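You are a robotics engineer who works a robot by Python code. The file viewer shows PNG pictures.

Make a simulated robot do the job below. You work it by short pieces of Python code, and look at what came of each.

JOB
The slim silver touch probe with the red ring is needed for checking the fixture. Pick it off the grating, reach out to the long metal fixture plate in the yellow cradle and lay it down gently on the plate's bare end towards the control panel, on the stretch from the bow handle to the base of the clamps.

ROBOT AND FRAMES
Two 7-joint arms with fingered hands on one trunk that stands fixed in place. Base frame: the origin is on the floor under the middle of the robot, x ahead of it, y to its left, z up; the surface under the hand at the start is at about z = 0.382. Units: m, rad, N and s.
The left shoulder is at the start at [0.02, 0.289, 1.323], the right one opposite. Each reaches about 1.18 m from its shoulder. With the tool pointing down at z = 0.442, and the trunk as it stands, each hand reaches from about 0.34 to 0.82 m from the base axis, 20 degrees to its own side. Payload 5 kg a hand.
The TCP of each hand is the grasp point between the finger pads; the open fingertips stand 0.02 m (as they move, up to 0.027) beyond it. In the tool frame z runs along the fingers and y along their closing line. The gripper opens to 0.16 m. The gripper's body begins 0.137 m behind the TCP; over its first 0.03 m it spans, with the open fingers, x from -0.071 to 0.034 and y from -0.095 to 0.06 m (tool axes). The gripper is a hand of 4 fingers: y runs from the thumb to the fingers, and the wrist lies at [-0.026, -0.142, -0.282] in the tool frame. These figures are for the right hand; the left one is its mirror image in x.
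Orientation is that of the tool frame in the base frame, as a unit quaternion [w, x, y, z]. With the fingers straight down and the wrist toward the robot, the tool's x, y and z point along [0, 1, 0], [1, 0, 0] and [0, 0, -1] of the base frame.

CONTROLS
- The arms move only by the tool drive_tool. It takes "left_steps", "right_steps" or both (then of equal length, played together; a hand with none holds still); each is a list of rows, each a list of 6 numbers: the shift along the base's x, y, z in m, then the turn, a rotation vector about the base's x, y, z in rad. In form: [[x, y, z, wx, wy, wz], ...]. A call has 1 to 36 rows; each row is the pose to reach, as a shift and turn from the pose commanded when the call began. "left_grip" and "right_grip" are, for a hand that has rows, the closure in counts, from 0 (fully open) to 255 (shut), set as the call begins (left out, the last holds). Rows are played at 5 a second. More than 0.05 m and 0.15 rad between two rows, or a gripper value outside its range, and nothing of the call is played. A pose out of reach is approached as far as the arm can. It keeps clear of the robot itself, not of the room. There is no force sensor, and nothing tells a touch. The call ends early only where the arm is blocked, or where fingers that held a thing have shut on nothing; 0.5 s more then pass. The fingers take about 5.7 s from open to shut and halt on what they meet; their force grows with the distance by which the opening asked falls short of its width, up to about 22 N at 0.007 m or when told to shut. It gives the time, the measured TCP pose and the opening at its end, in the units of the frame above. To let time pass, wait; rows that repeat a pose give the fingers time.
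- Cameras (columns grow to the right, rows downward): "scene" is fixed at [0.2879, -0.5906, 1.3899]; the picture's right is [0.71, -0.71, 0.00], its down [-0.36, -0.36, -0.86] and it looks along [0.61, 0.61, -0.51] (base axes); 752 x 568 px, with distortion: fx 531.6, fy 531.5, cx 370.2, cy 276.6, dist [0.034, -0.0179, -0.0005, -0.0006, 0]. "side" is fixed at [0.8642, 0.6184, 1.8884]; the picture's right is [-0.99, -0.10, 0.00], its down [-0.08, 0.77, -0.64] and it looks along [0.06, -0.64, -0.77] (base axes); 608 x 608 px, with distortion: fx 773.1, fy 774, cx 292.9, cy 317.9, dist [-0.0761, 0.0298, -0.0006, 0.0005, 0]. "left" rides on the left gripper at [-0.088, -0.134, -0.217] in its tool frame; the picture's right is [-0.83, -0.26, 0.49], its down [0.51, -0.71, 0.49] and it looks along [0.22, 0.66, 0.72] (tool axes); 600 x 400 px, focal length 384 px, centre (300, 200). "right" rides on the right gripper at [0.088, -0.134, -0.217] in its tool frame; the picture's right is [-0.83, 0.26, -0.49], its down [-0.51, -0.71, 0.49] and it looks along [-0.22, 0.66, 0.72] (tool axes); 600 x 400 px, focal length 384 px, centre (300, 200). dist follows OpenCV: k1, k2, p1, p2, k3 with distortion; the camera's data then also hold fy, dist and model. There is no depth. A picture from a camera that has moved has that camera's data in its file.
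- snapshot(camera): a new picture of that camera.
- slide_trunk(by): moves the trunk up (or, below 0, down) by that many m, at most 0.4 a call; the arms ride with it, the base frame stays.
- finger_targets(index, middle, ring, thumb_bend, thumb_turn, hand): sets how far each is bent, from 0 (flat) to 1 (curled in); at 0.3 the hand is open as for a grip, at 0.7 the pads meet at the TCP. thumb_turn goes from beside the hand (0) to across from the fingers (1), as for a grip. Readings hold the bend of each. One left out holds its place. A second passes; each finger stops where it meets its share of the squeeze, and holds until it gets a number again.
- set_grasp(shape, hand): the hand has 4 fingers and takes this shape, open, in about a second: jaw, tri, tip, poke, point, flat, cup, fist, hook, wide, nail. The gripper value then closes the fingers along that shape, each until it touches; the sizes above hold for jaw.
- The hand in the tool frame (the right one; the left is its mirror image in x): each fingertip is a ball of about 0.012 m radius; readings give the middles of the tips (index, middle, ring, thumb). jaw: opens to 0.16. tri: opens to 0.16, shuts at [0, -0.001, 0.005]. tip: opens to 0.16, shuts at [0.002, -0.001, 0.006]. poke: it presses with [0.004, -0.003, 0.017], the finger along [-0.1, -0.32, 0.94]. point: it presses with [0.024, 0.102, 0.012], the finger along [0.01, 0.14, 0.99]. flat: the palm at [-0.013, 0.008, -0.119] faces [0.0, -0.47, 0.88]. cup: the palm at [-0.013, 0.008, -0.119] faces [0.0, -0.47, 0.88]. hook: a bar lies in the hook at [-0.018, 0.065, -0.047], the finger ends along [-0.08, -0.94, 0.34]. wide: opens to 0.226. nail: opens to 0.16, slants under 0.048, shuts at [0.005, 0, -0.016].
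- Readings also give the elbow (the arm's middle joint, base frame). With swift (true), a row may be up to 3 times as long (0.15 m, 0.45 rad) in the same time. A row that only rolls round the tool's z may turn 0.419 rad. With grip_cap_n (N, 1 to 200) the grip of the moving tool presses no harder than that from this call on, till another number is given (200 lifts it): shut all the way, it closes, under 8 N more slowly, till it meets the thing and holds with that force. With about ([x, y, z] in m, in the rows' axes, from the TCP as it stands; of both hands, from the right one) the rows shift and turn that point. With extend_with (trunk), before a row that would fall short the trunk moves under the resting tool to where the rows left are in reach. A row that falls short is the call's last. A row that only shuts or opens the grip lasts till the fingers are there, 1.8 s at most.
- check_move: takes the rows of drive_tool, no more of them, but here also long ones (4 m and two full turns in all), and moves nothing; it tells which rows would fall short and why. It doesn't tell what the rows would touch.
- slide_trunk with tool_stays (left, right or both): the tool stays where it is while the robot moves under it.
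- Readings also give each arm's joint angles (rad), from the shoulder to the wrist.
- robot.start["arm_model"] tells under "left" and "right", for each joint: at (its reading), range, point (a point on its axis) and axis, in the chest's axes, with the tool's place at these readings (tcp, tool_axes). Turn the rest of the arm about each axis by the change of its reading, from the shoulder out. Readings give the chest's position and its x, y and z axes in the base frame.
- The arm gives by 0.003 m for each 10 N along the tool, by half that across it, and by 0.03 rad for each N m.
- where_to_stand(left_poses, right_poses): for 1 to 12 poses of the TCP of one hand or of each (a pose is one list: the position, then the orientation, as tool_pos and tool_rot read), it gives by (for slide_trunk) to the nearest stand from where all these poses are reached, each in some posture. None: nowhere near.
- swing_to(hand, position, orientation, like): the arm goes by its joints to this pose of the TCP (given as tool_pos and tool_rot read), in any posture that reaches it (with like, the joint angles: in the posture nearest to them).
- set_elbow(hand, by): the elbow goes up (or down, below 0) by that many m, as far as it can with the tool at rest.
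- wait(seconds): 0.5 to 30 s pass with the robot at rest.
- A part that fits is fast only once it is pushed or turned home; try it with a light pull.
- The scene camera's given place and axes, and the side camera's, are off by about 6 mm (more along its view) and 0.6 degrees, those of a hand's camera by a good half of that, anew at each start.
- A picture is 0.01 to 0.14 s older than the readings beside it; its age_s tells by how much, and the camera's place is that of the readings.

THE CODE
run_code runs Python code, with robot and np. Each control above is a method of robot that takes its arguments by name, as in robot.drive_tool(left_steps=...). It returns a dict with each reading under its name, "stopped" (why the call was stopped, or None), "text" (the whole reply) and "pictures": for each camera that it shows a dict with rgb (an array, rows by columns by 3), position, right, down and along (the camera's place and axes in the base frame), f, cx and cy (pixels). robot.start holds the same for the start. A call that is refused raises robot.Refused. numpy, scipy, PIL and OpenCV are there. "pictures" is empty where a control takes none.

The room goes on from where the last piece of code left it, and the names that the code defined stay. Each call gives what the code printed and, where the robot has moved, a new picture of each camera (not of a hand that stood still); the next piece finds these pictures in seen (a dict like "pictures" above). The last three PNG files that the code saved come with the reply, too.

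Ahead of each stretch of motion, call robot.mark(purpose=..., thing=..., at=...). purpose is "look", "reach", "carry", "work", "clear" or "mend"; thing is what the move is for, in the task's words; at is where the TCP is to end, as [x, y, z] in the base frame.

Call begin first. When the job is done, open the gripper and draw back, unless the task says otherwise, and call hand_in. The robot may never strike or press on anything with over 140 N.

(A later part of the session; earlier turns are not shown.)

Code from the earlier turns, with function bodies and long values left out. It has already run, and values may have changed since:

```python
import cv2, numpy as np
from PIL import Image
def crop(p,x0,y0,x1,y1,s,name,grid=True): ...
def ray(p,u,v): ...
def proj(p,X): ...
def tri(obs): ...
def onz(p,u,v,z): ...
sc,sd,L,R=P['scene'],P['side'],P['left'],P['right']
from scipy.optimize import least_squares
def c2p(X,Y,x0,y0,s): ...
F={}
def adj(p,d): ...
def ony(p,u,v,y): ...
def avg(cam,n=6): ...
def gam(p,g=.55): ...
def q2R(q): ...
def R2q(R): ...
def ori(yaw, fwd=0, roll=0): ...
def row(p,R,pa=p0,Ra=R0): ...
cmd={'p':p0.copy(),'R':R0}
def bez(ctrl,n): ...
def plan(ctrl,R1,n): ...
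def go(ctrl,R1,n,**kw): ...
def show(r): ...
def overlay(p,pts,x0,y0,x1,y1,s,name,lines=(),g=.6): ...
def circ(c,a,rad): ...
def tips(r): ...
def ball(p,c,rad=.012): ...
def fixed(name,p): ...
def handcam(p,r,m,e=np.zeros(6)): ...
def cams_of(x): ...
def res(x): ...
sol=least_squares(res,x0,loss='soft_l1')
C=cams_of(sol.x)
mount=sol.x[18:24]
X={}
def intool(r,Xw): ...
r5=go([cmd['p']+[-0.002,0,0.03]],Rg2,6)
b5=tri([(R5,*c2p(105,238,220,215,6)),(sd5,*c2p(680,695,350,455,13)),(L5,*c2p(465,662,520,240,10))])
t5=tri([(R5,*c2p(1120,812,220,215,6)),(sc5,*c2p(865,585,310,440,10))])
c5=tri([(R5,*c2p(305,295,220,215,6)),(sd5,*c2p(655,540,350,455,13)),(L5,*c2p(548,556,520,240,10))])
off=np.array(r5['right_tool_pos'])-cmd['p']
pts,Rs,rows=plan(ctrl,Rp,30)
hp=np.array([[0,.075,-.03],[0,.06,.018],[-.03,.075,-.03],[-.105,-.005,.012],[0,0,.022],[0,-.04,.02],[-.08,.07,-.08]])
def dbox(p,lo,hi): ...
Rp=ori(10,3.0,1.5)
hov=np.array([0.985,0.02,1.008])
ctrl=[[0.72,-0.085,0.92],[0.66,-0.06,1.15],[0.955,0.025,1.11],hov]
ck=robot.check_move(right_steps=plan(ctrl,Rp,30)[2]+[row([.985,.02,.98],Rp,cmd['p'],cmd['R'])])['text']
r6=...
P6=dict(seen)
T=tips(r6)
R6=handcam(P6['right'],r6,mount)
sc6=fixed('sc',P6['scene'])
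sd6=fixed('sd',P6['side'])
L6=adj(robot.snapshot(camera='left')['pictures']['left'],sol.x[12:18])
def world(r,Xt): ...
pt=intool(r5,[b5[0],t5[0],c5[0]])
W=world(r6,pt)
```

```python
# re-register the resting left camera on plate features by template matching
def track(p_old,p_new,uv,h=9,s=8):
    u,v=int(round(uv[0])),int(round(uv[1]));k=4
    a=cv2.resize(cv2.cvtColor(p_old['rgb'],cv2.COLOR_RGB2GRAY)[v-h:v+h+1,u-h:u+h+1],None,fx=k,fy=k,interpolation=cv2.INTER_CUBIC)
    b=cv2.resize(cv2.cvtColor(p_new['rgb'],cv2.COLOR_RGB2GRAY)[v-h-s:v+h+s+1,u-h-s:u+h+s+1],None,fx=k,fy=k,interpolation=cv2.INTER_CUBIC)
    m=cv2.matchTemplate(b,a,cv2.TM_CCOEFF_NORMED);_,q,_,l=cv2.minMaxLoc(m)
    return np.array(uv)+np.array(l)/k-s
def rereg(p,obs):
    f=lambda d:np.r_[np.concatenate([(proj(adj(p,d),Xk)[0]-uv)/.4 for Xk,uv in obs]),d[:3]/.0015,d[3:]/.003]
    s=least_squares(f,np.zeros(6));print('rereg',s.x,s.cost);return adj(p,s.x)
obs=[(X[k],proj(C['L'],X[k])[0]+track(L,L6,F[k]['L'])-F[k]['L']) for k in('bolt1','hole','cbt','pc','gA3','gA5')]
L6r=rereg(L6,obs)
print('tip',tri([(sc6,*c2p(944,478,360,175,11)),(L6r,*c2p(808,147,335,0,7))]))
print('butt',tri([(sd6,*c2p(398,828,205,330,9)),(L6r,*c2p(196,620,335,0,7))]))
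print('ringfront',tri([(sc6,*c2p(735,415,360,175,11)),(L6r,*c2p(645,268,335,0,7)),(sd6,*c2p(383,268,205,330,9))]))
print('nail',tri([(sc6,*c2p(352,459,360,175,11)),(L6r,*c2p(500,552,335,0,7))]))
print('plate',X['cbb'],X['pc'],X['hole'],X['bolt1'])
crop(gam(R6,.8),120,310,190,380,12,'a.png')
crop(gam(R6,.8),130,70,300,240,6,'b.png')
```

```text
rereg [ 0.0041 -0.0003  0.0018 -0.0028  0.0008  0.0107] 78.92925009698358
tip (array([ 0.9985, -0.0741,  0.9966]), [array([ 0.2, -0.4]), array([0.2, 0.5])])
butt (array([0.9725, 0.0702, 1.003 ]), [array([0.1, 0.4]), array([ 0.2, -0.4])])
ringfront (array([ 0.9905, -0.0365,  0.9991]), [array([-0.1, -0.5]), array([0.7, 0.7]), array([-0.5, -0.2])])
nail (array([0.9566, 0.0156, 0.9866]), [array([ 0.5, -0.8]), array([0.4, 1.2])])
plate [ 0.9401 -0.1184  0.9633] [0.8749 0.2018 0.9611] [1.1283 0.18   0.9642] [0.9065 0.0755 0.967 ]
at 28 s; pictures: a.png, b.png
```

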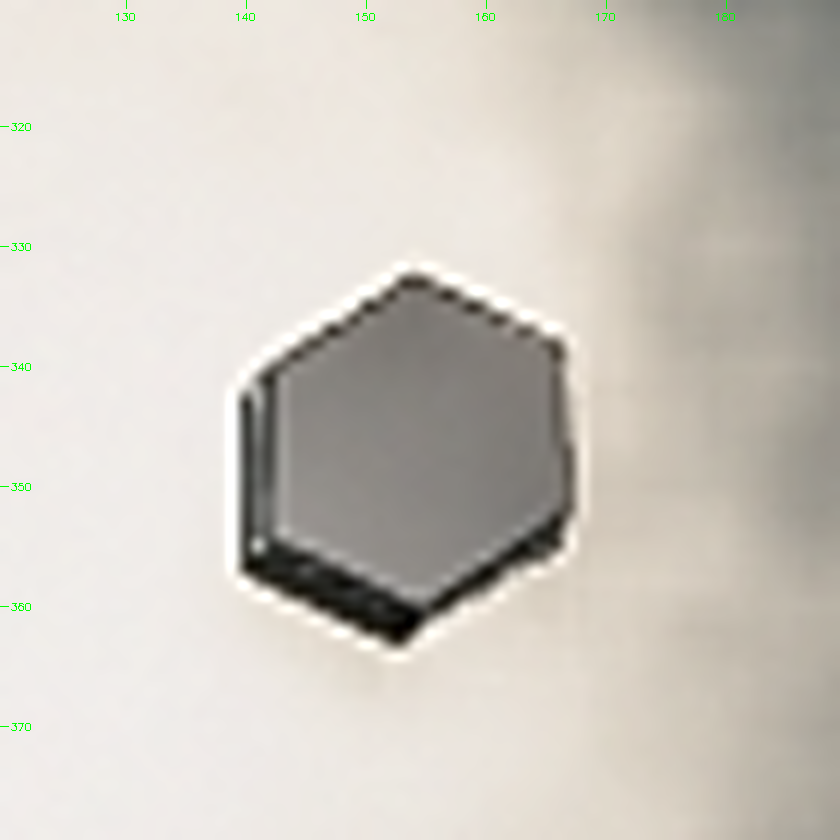

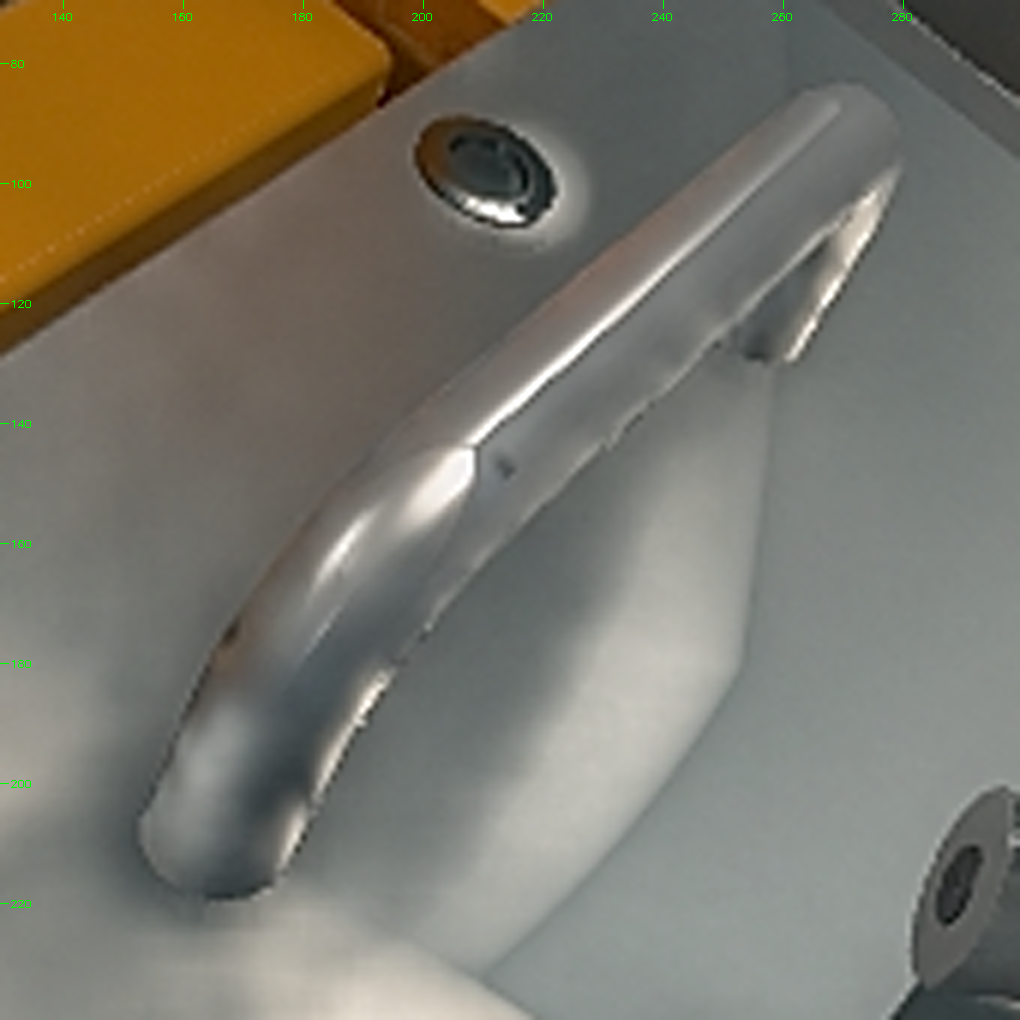

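```python
Rp2=ori(10,1.5,1.3)
tgt=cmd['p']+[-0.002,0,-0.0255]
ck=robot.check_move(right_steps=plan([tgt],Rp2,8)[2])['text'];print(ck)
if 'every row is in reach' in ck:
    robot.mark(purpose='carry',thing='touch probe',at=[float(v) for v in tgt])
    r7=go([tgt],Rp2,8)
    print(np.array(r7['right_tool_pos'])-cmd['p'],np.array(r6['right_tool_pos'])-hov)
    print((q2R(r7['right_tool_rot'])*Rp2.inv()).as_rotvec(),(q2R(r6['right_tool_rot'])*Rp.inv()).as_rotvec())
    P7={c:robot.snapshot(camera=c)['pictures'][c] for c in('right','scene','left')}
    W=world(r7,pt);print(W)
    overlay(fixed('sc',P7['scene']),W,360,175,460,245,11,'a.png',g=.8)
    L7=adj(P7['left'],sol.x[12:18]);overlay(L7,W,335,0,485,125,7,'b.png',g=.8)
    a=np.hstack([gam(q)['rgb'][200:380,220:430] for q in (P6['right'],P7['right'])])
    Image.fromarray(cv2.resize(a,None,fx=3.5,fy=3.5,interpolation=cv2.INTER_CUBIC)).save('c.png')
```

```text
every row is in reach
right fingertips at the last pose, as now bent (base frame): [[0.995, 0.04, 0.978], [1.0, 0.009, 0.978], [0.981, -0.026, 1.086], [0.956, 0.019, 0.979]]
stopped None t 30.3
right_tool_pos [0.9824, 0.0212, 0.9845]
right_tool_rot [0.001, 0.642, 0.766, 0.016]
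right_gripper_width 0.0148
right_shape tri
right_bend [0.68, 0.69, 1.0, 0.63, 1.0]
right_fingertips [[0.0143, 0.0156, 0.0059], [-0.0146, 0.0145, 0.0055], [-0.0449, -0.0073, -0.104], [0.0009, -0.0267, 0.0044]]
right_joint angles [1.759, -0.312, -0.01, 0.506, -0.024, -0.569, 0.176]
right_elbow [0.4444, -0.1502, 1.3664]
right joints allow a turn about the tool's z of [0.349, -0.175]
chest position [0.0119, 0.0013, 1.3223]
[-0.0006  0.0012  0.002 ] [-0.0015 -0.0006  0.0007]
[-0.0037 -0.0003  0.0014] [-0.0033 -0.0056  0.0017]
[[ 0.9705  0.0668  0.9773]
 [ 0.9947 -0.0774  0.9743]
 [ 0.9719  0.0471  0.9891]]
at 30 s; pictures: scene, right, side, a.png, b.png, c.png
```

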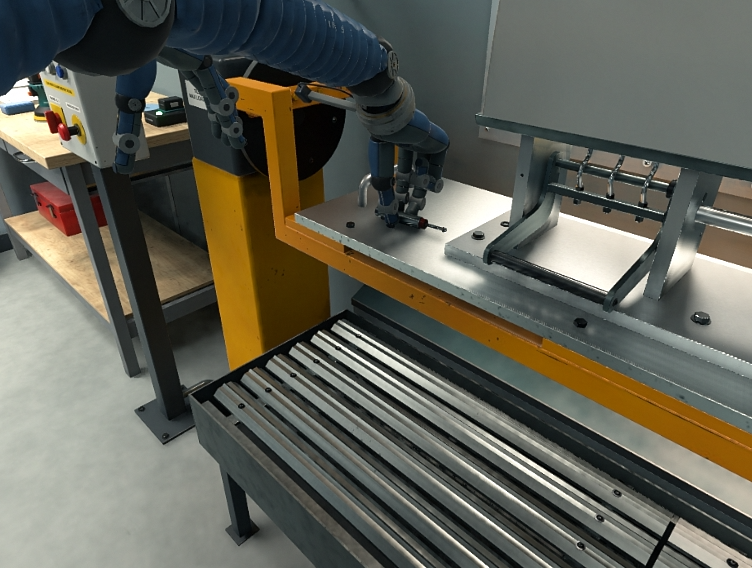

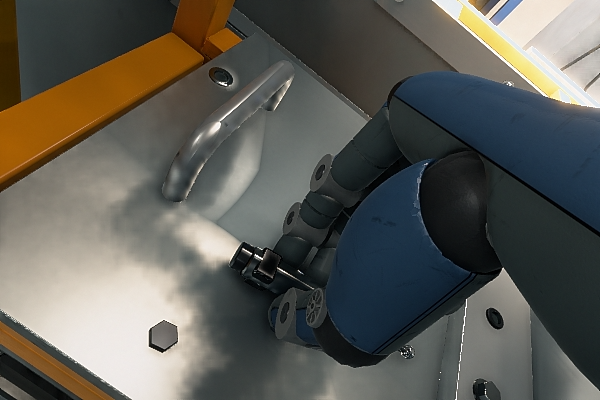

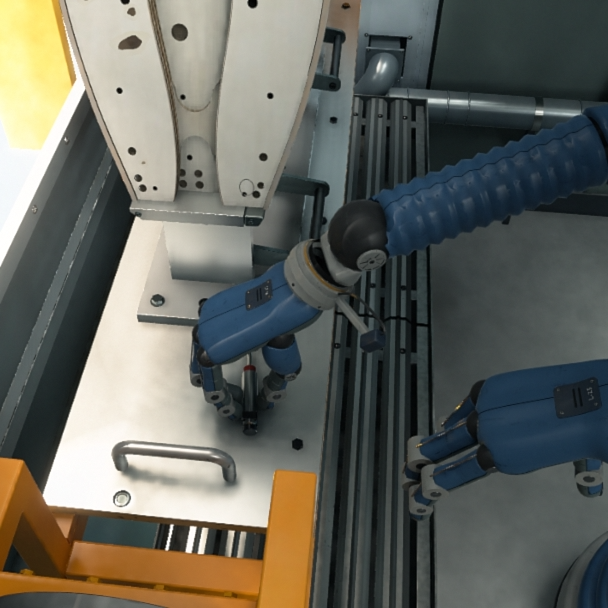

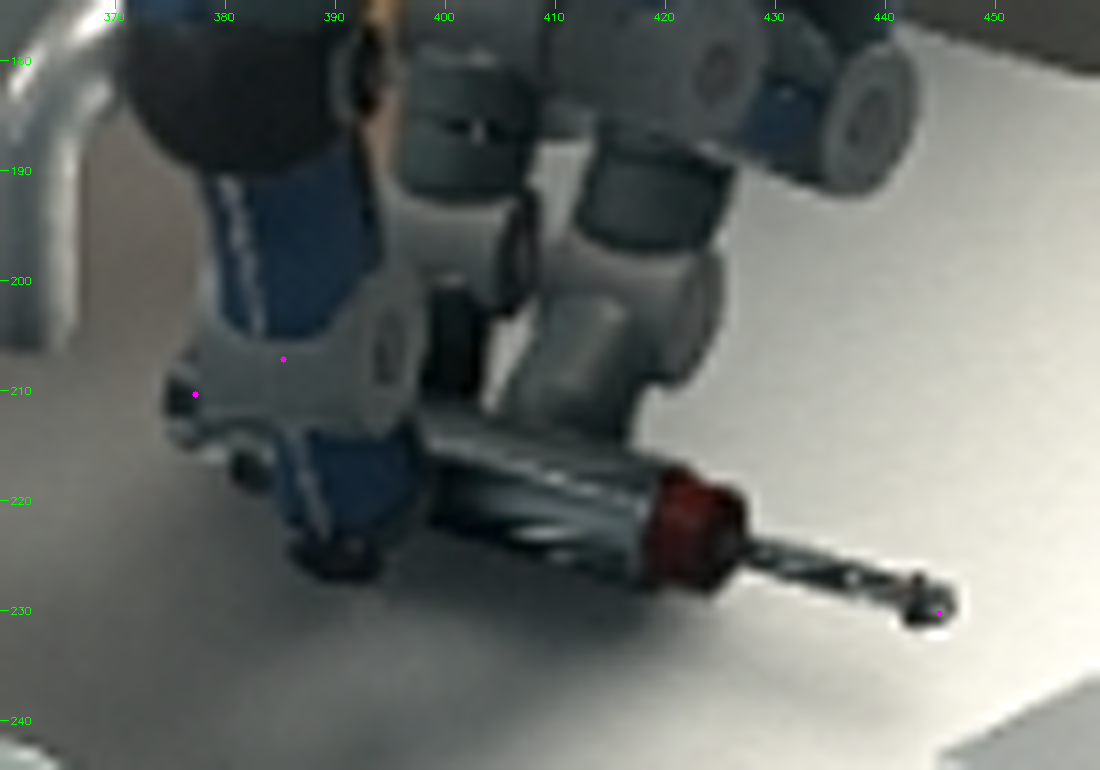

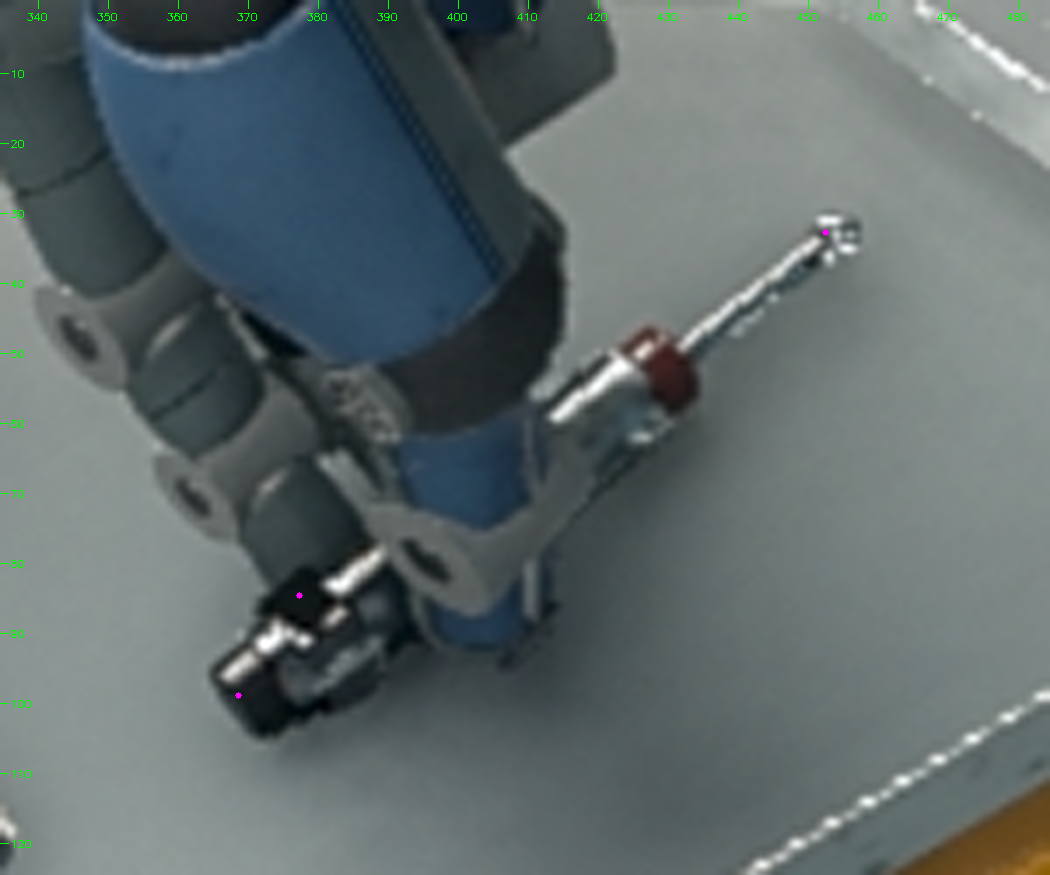

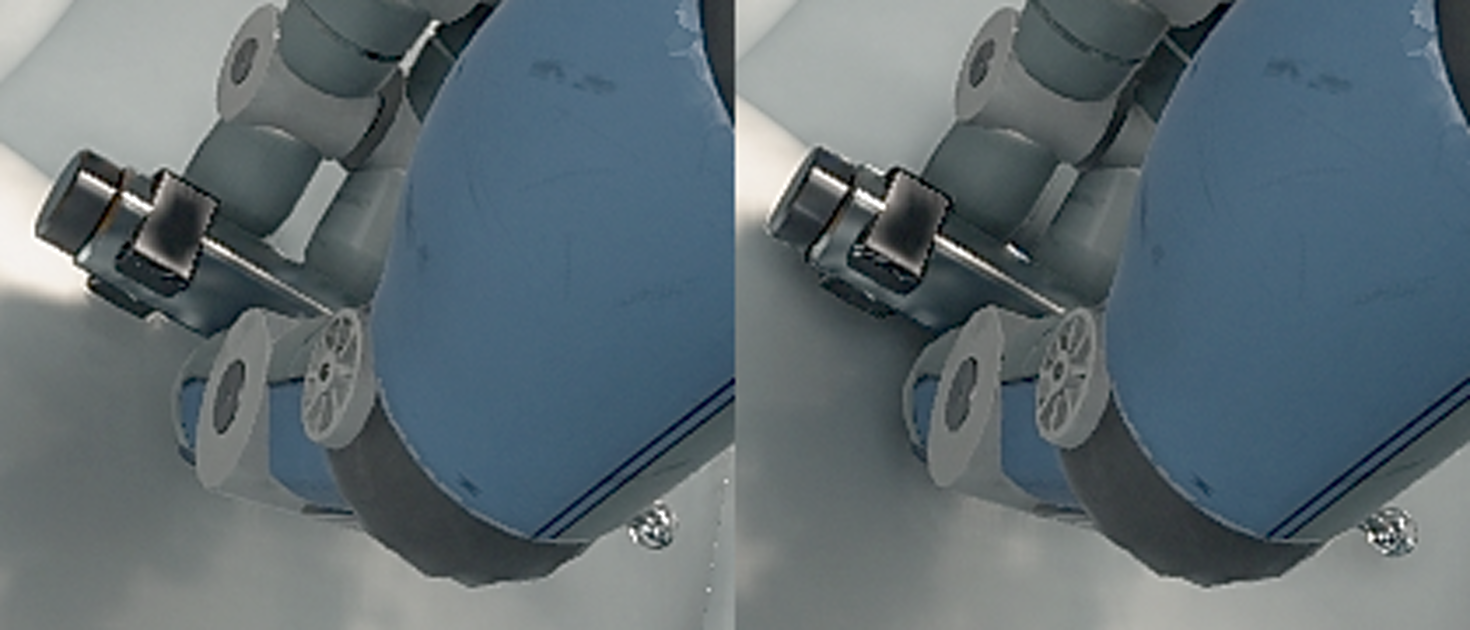

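```python
robot.mark(purpose='clear',thing='touch probe',at=[0.74,-0.2,1.13])
r8=robot.drive_tool(right_steps=[[0,0,0,0,0,0]],right_grip=175);show(r8)
P8={c:robot.snapshot(camera=c)['pictures'][c] for c in('right','scene','side')}
overlay(fixed('sc',P8['scene']),W,360,175,460,245,11,'a.png',g=.8)
overlay(fixed('sd',P8['side']),W,195,340,305,450,8,'b.png',g=.8)
```

```text
stopped None t 33.0
right_tool_pos [0.9812, 0.0214, 0.9843]
right_tool_rot [-0.002, 0.642, 0.766, 0.014]
right_gripper_width 0.0532
right_shape tri
right_bend [0.58, 0.58, 0.95, 0.56, 1.0]
right_fingertips [[0.015, 0.037, 0.0067], [-0.0149, 0.0374, 0.0061], [-0.0448, -0.0104, -0.0869], [0.0, -0.0423, 0.0037]]
right_joint angles [1.756, -0.311, -0.009, 0.496, -0.024, -0.581, 0.173]
right_elbow [0.4459, -0.1521, 1.3701]
right joints allow a turn about the tool's z of [0.349, -0.175]
chest position [0.0121, 0.0014, 1.3219]
at 33 s; pictures: scene, right, side, a.png, b.png
```

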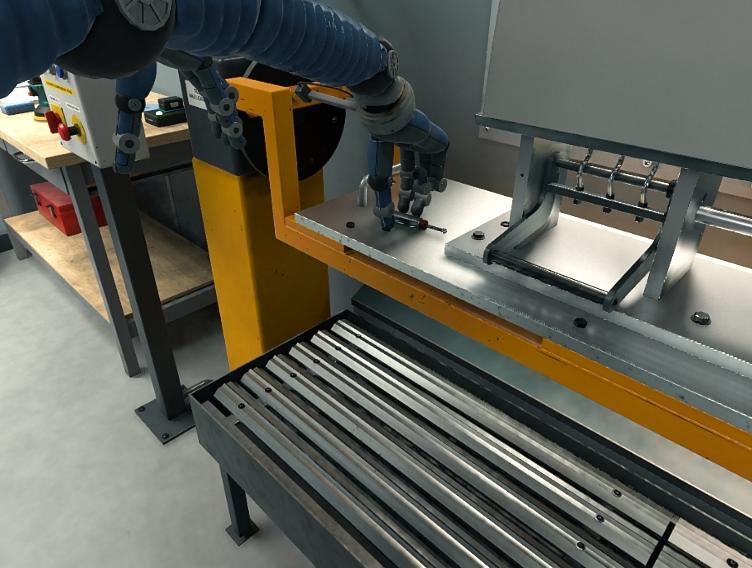

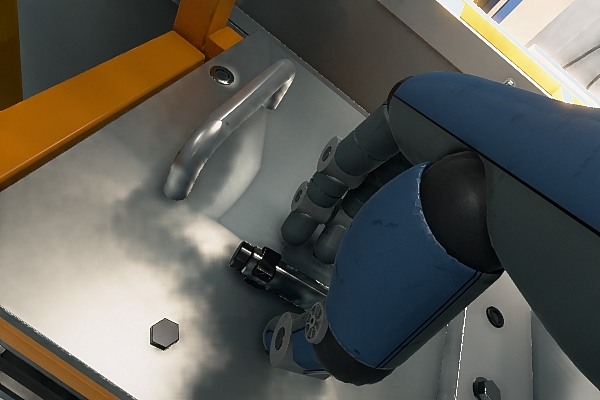

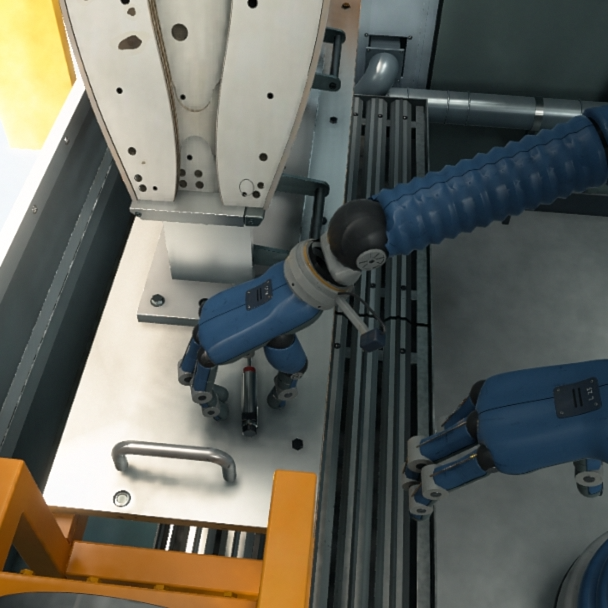

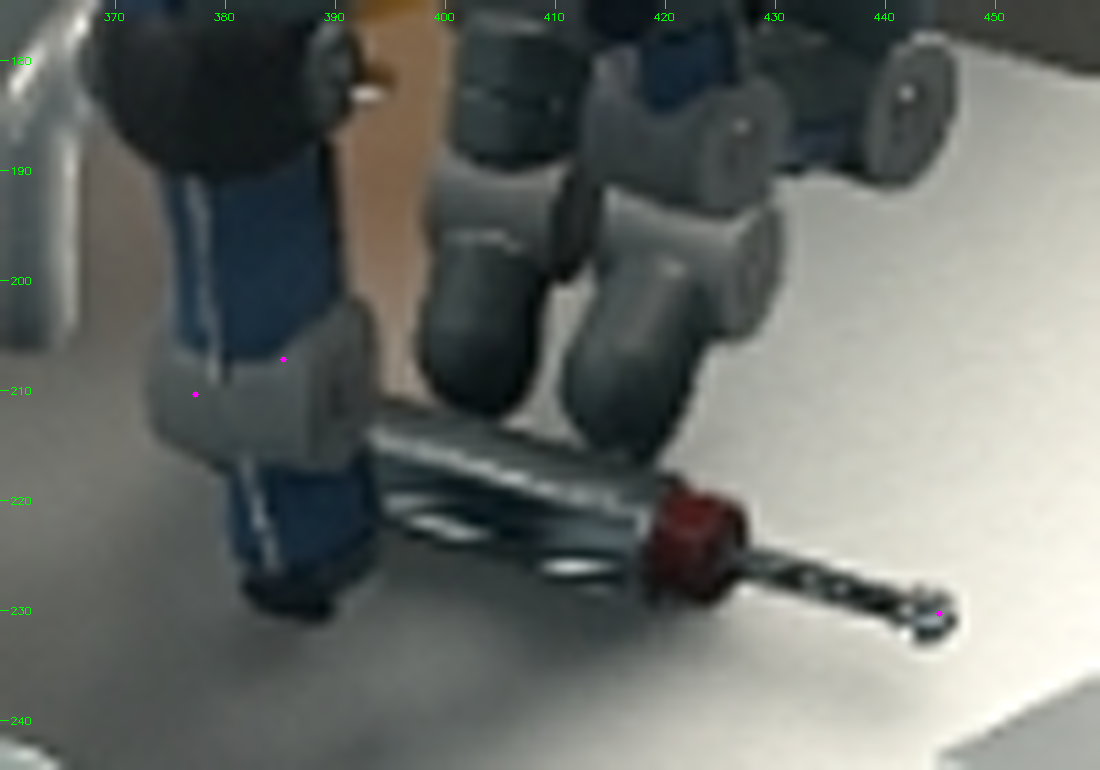

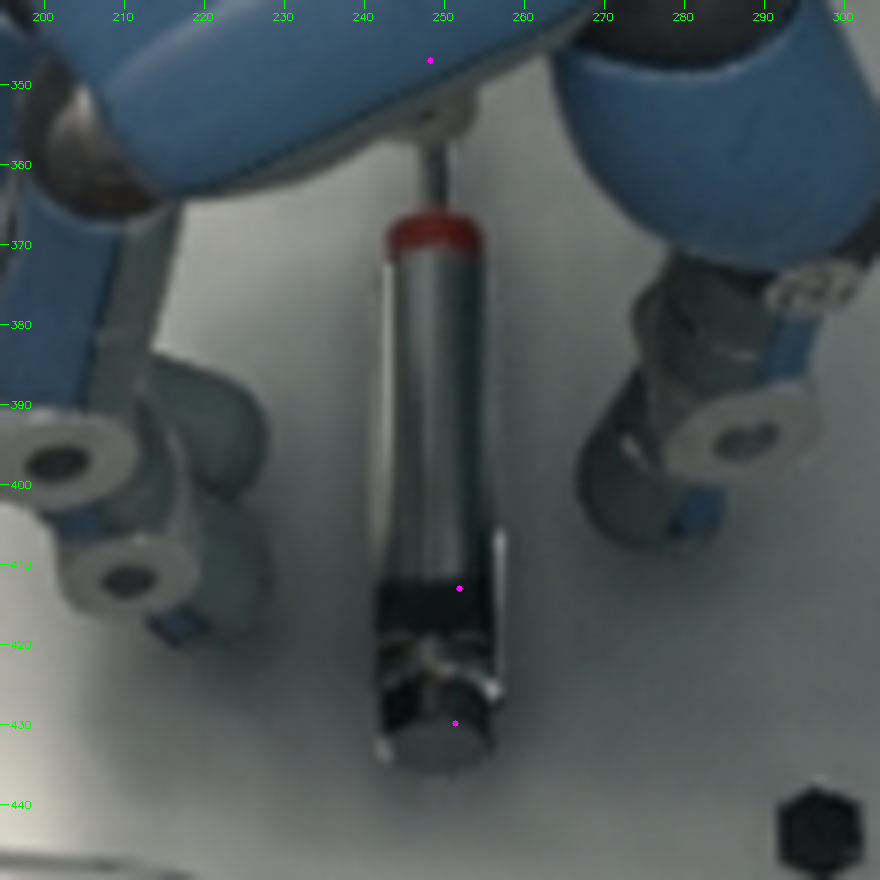

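```python
Re=ori(8,1.5,0)
ctrl=[[0.983,0.02,1.07],[0.98,0.02,1.11],[0.87,-0.02,1.125],[0.74,-0.12,1.13]]
pts,Rs,rows=plan(ctrl,Re,20);print(pts[:8])
ck=robot.check_move(right_steps=rows)['text'];print(ck)
if 'every row is in reach' in ck:
    robot.mark(purpose='clear',thing='touch probe',at=[0.74,-0.12,1.13])
    r9=go(ctrl,Re,20,right_grip=0)
    P9={c:robot.snapshot(camera=c)['pictures'][c] for c in('scene','side','left')}
    crop(P9['scene'],330,160,490,270,7,'a.png')
    crop(P9['side'],190,300,330,490,5,'b.png')
    crop(P9['left'],300,0,540,170,4,'c.png')
```

```text
[[0.983  0.02   0.9848]
 [0.983  0.02   0.9916]
 [0.9828 0.02   1.0027]
 [0.9822 0.0198 1.0178]
 [0.9802 0.0191 1.0365]
 [0.9746 0.017  1.0577]
 [0.9622 0.0119 1.0784]
 [0.9428 0.0033 1.0945]]
every row is in reach
right fingertips at the last pose, as now bent (base frame): [[0.774, -0.098, 1.125], [0.778, -0.127, 1.126], [0.732, -0.164, 1.218], [0.698, -0.123, 1.126]]
stopped None t 38.0
right_tool_pos [0.739, -0.1178, 1.1326]
right_tool_rot [0.01, 0.655, 0.756, 0.01]
right_gripper_width 0.1581
right_shape tri
right_bend [0.3, 0.3, 0.95, 0.3, 0.97]
right_fingertips [[0.015, 0.0901, 0.0048], [-0.0147, 0.0925, 0.0066], [-0.0448, -0.0104, -0.0869], [-0.0006, -0.0939, 0.0029]]
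right_joint angles [2.608, -0.154, 0.15, 1.817, 0.003, -0.096, 0.079]
right_elbow [0.2725, -0.2185, 1.6837]
right joints allow a turn about the tool's z of [0.349, -2.443]
chest position [0.0101, 0.0014, 1.3213]
at 38 s; pictures: scene, right, side, a.png, b.png, c.png
```

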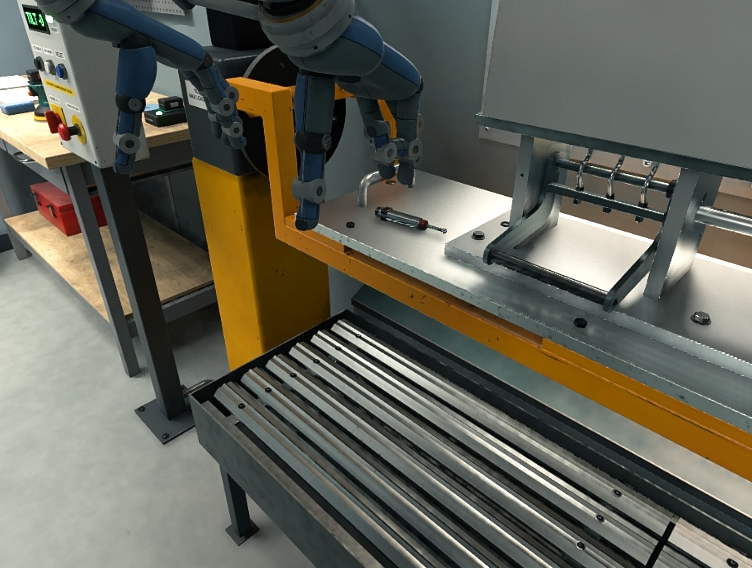

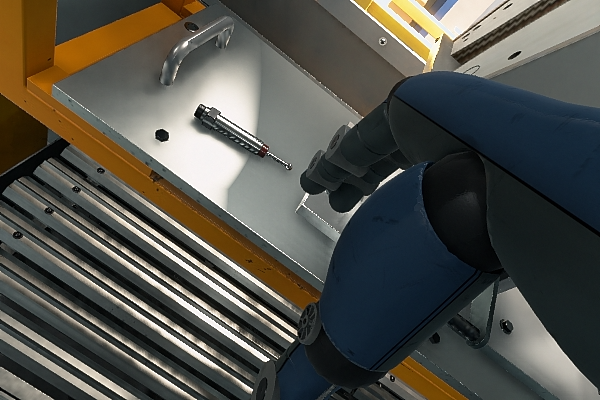

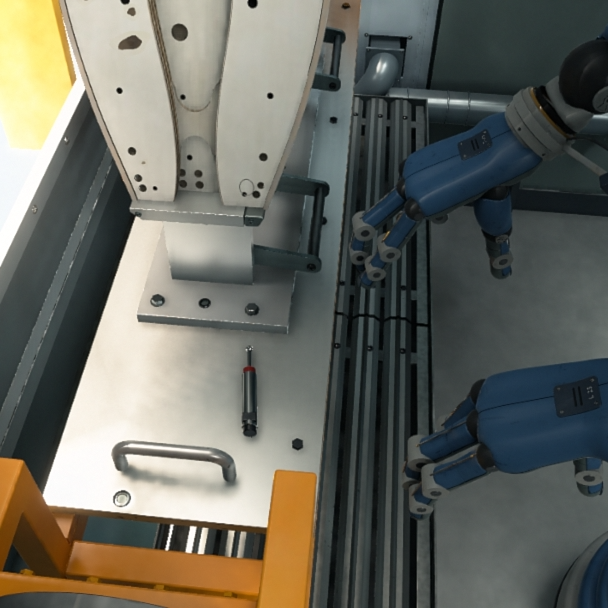

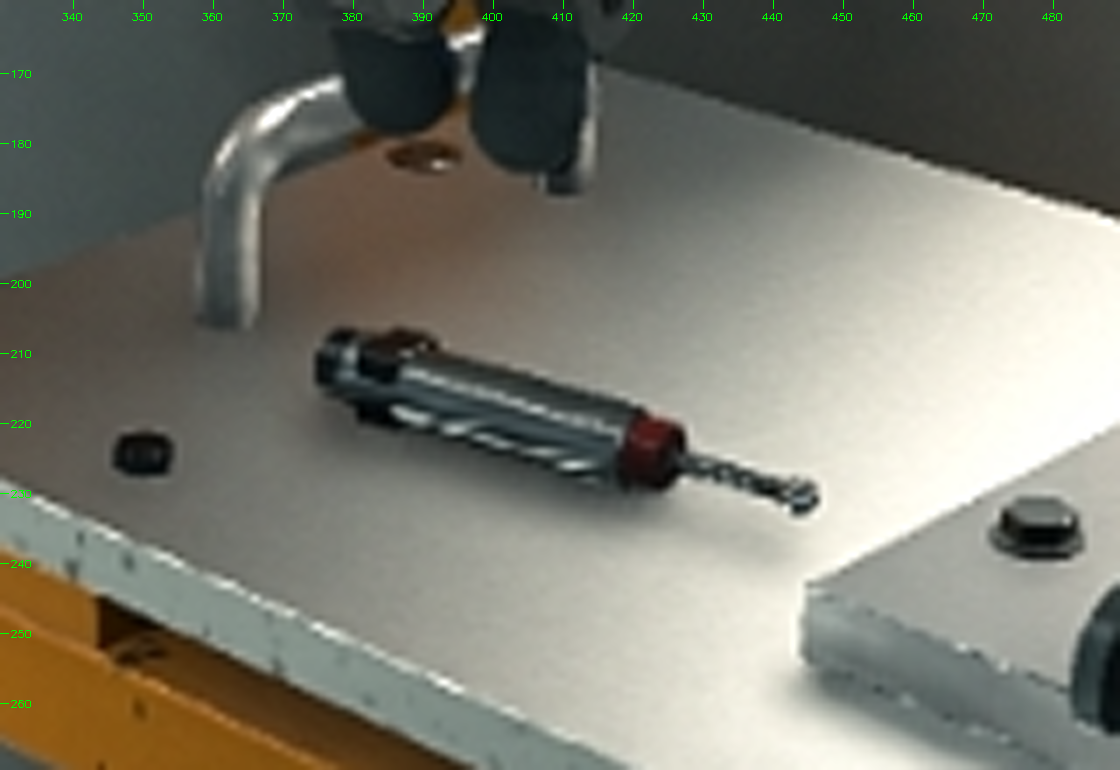

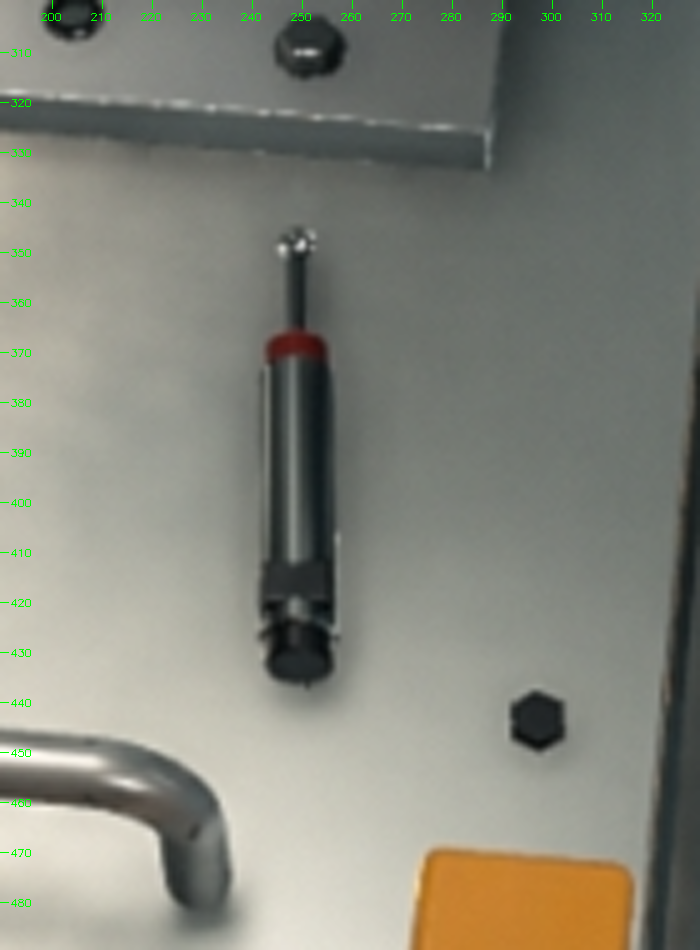

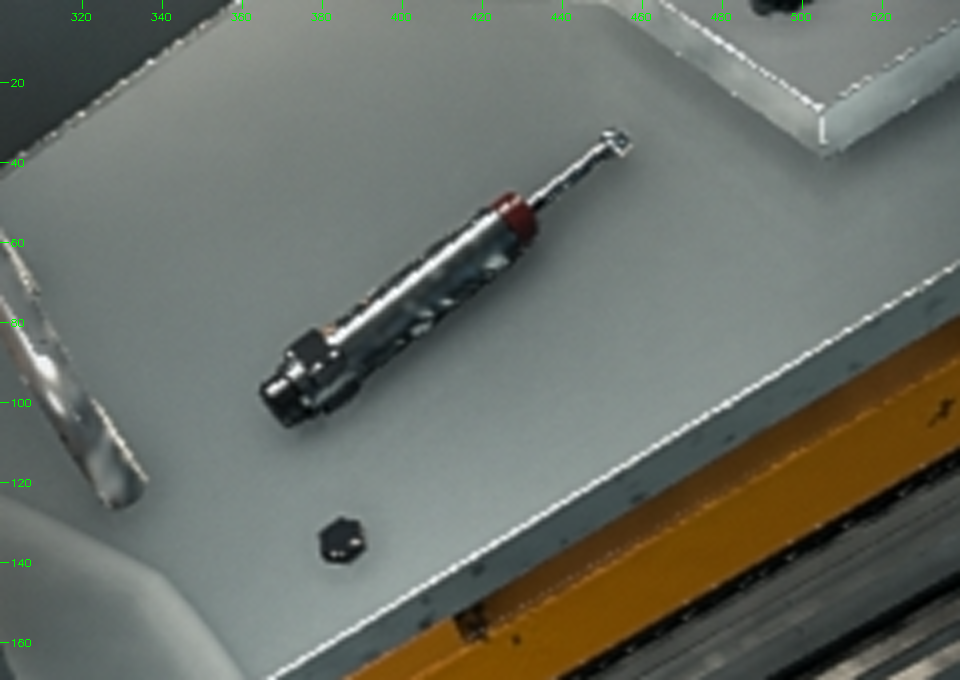

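Request:
hand_in()

```text
Handed in.
```

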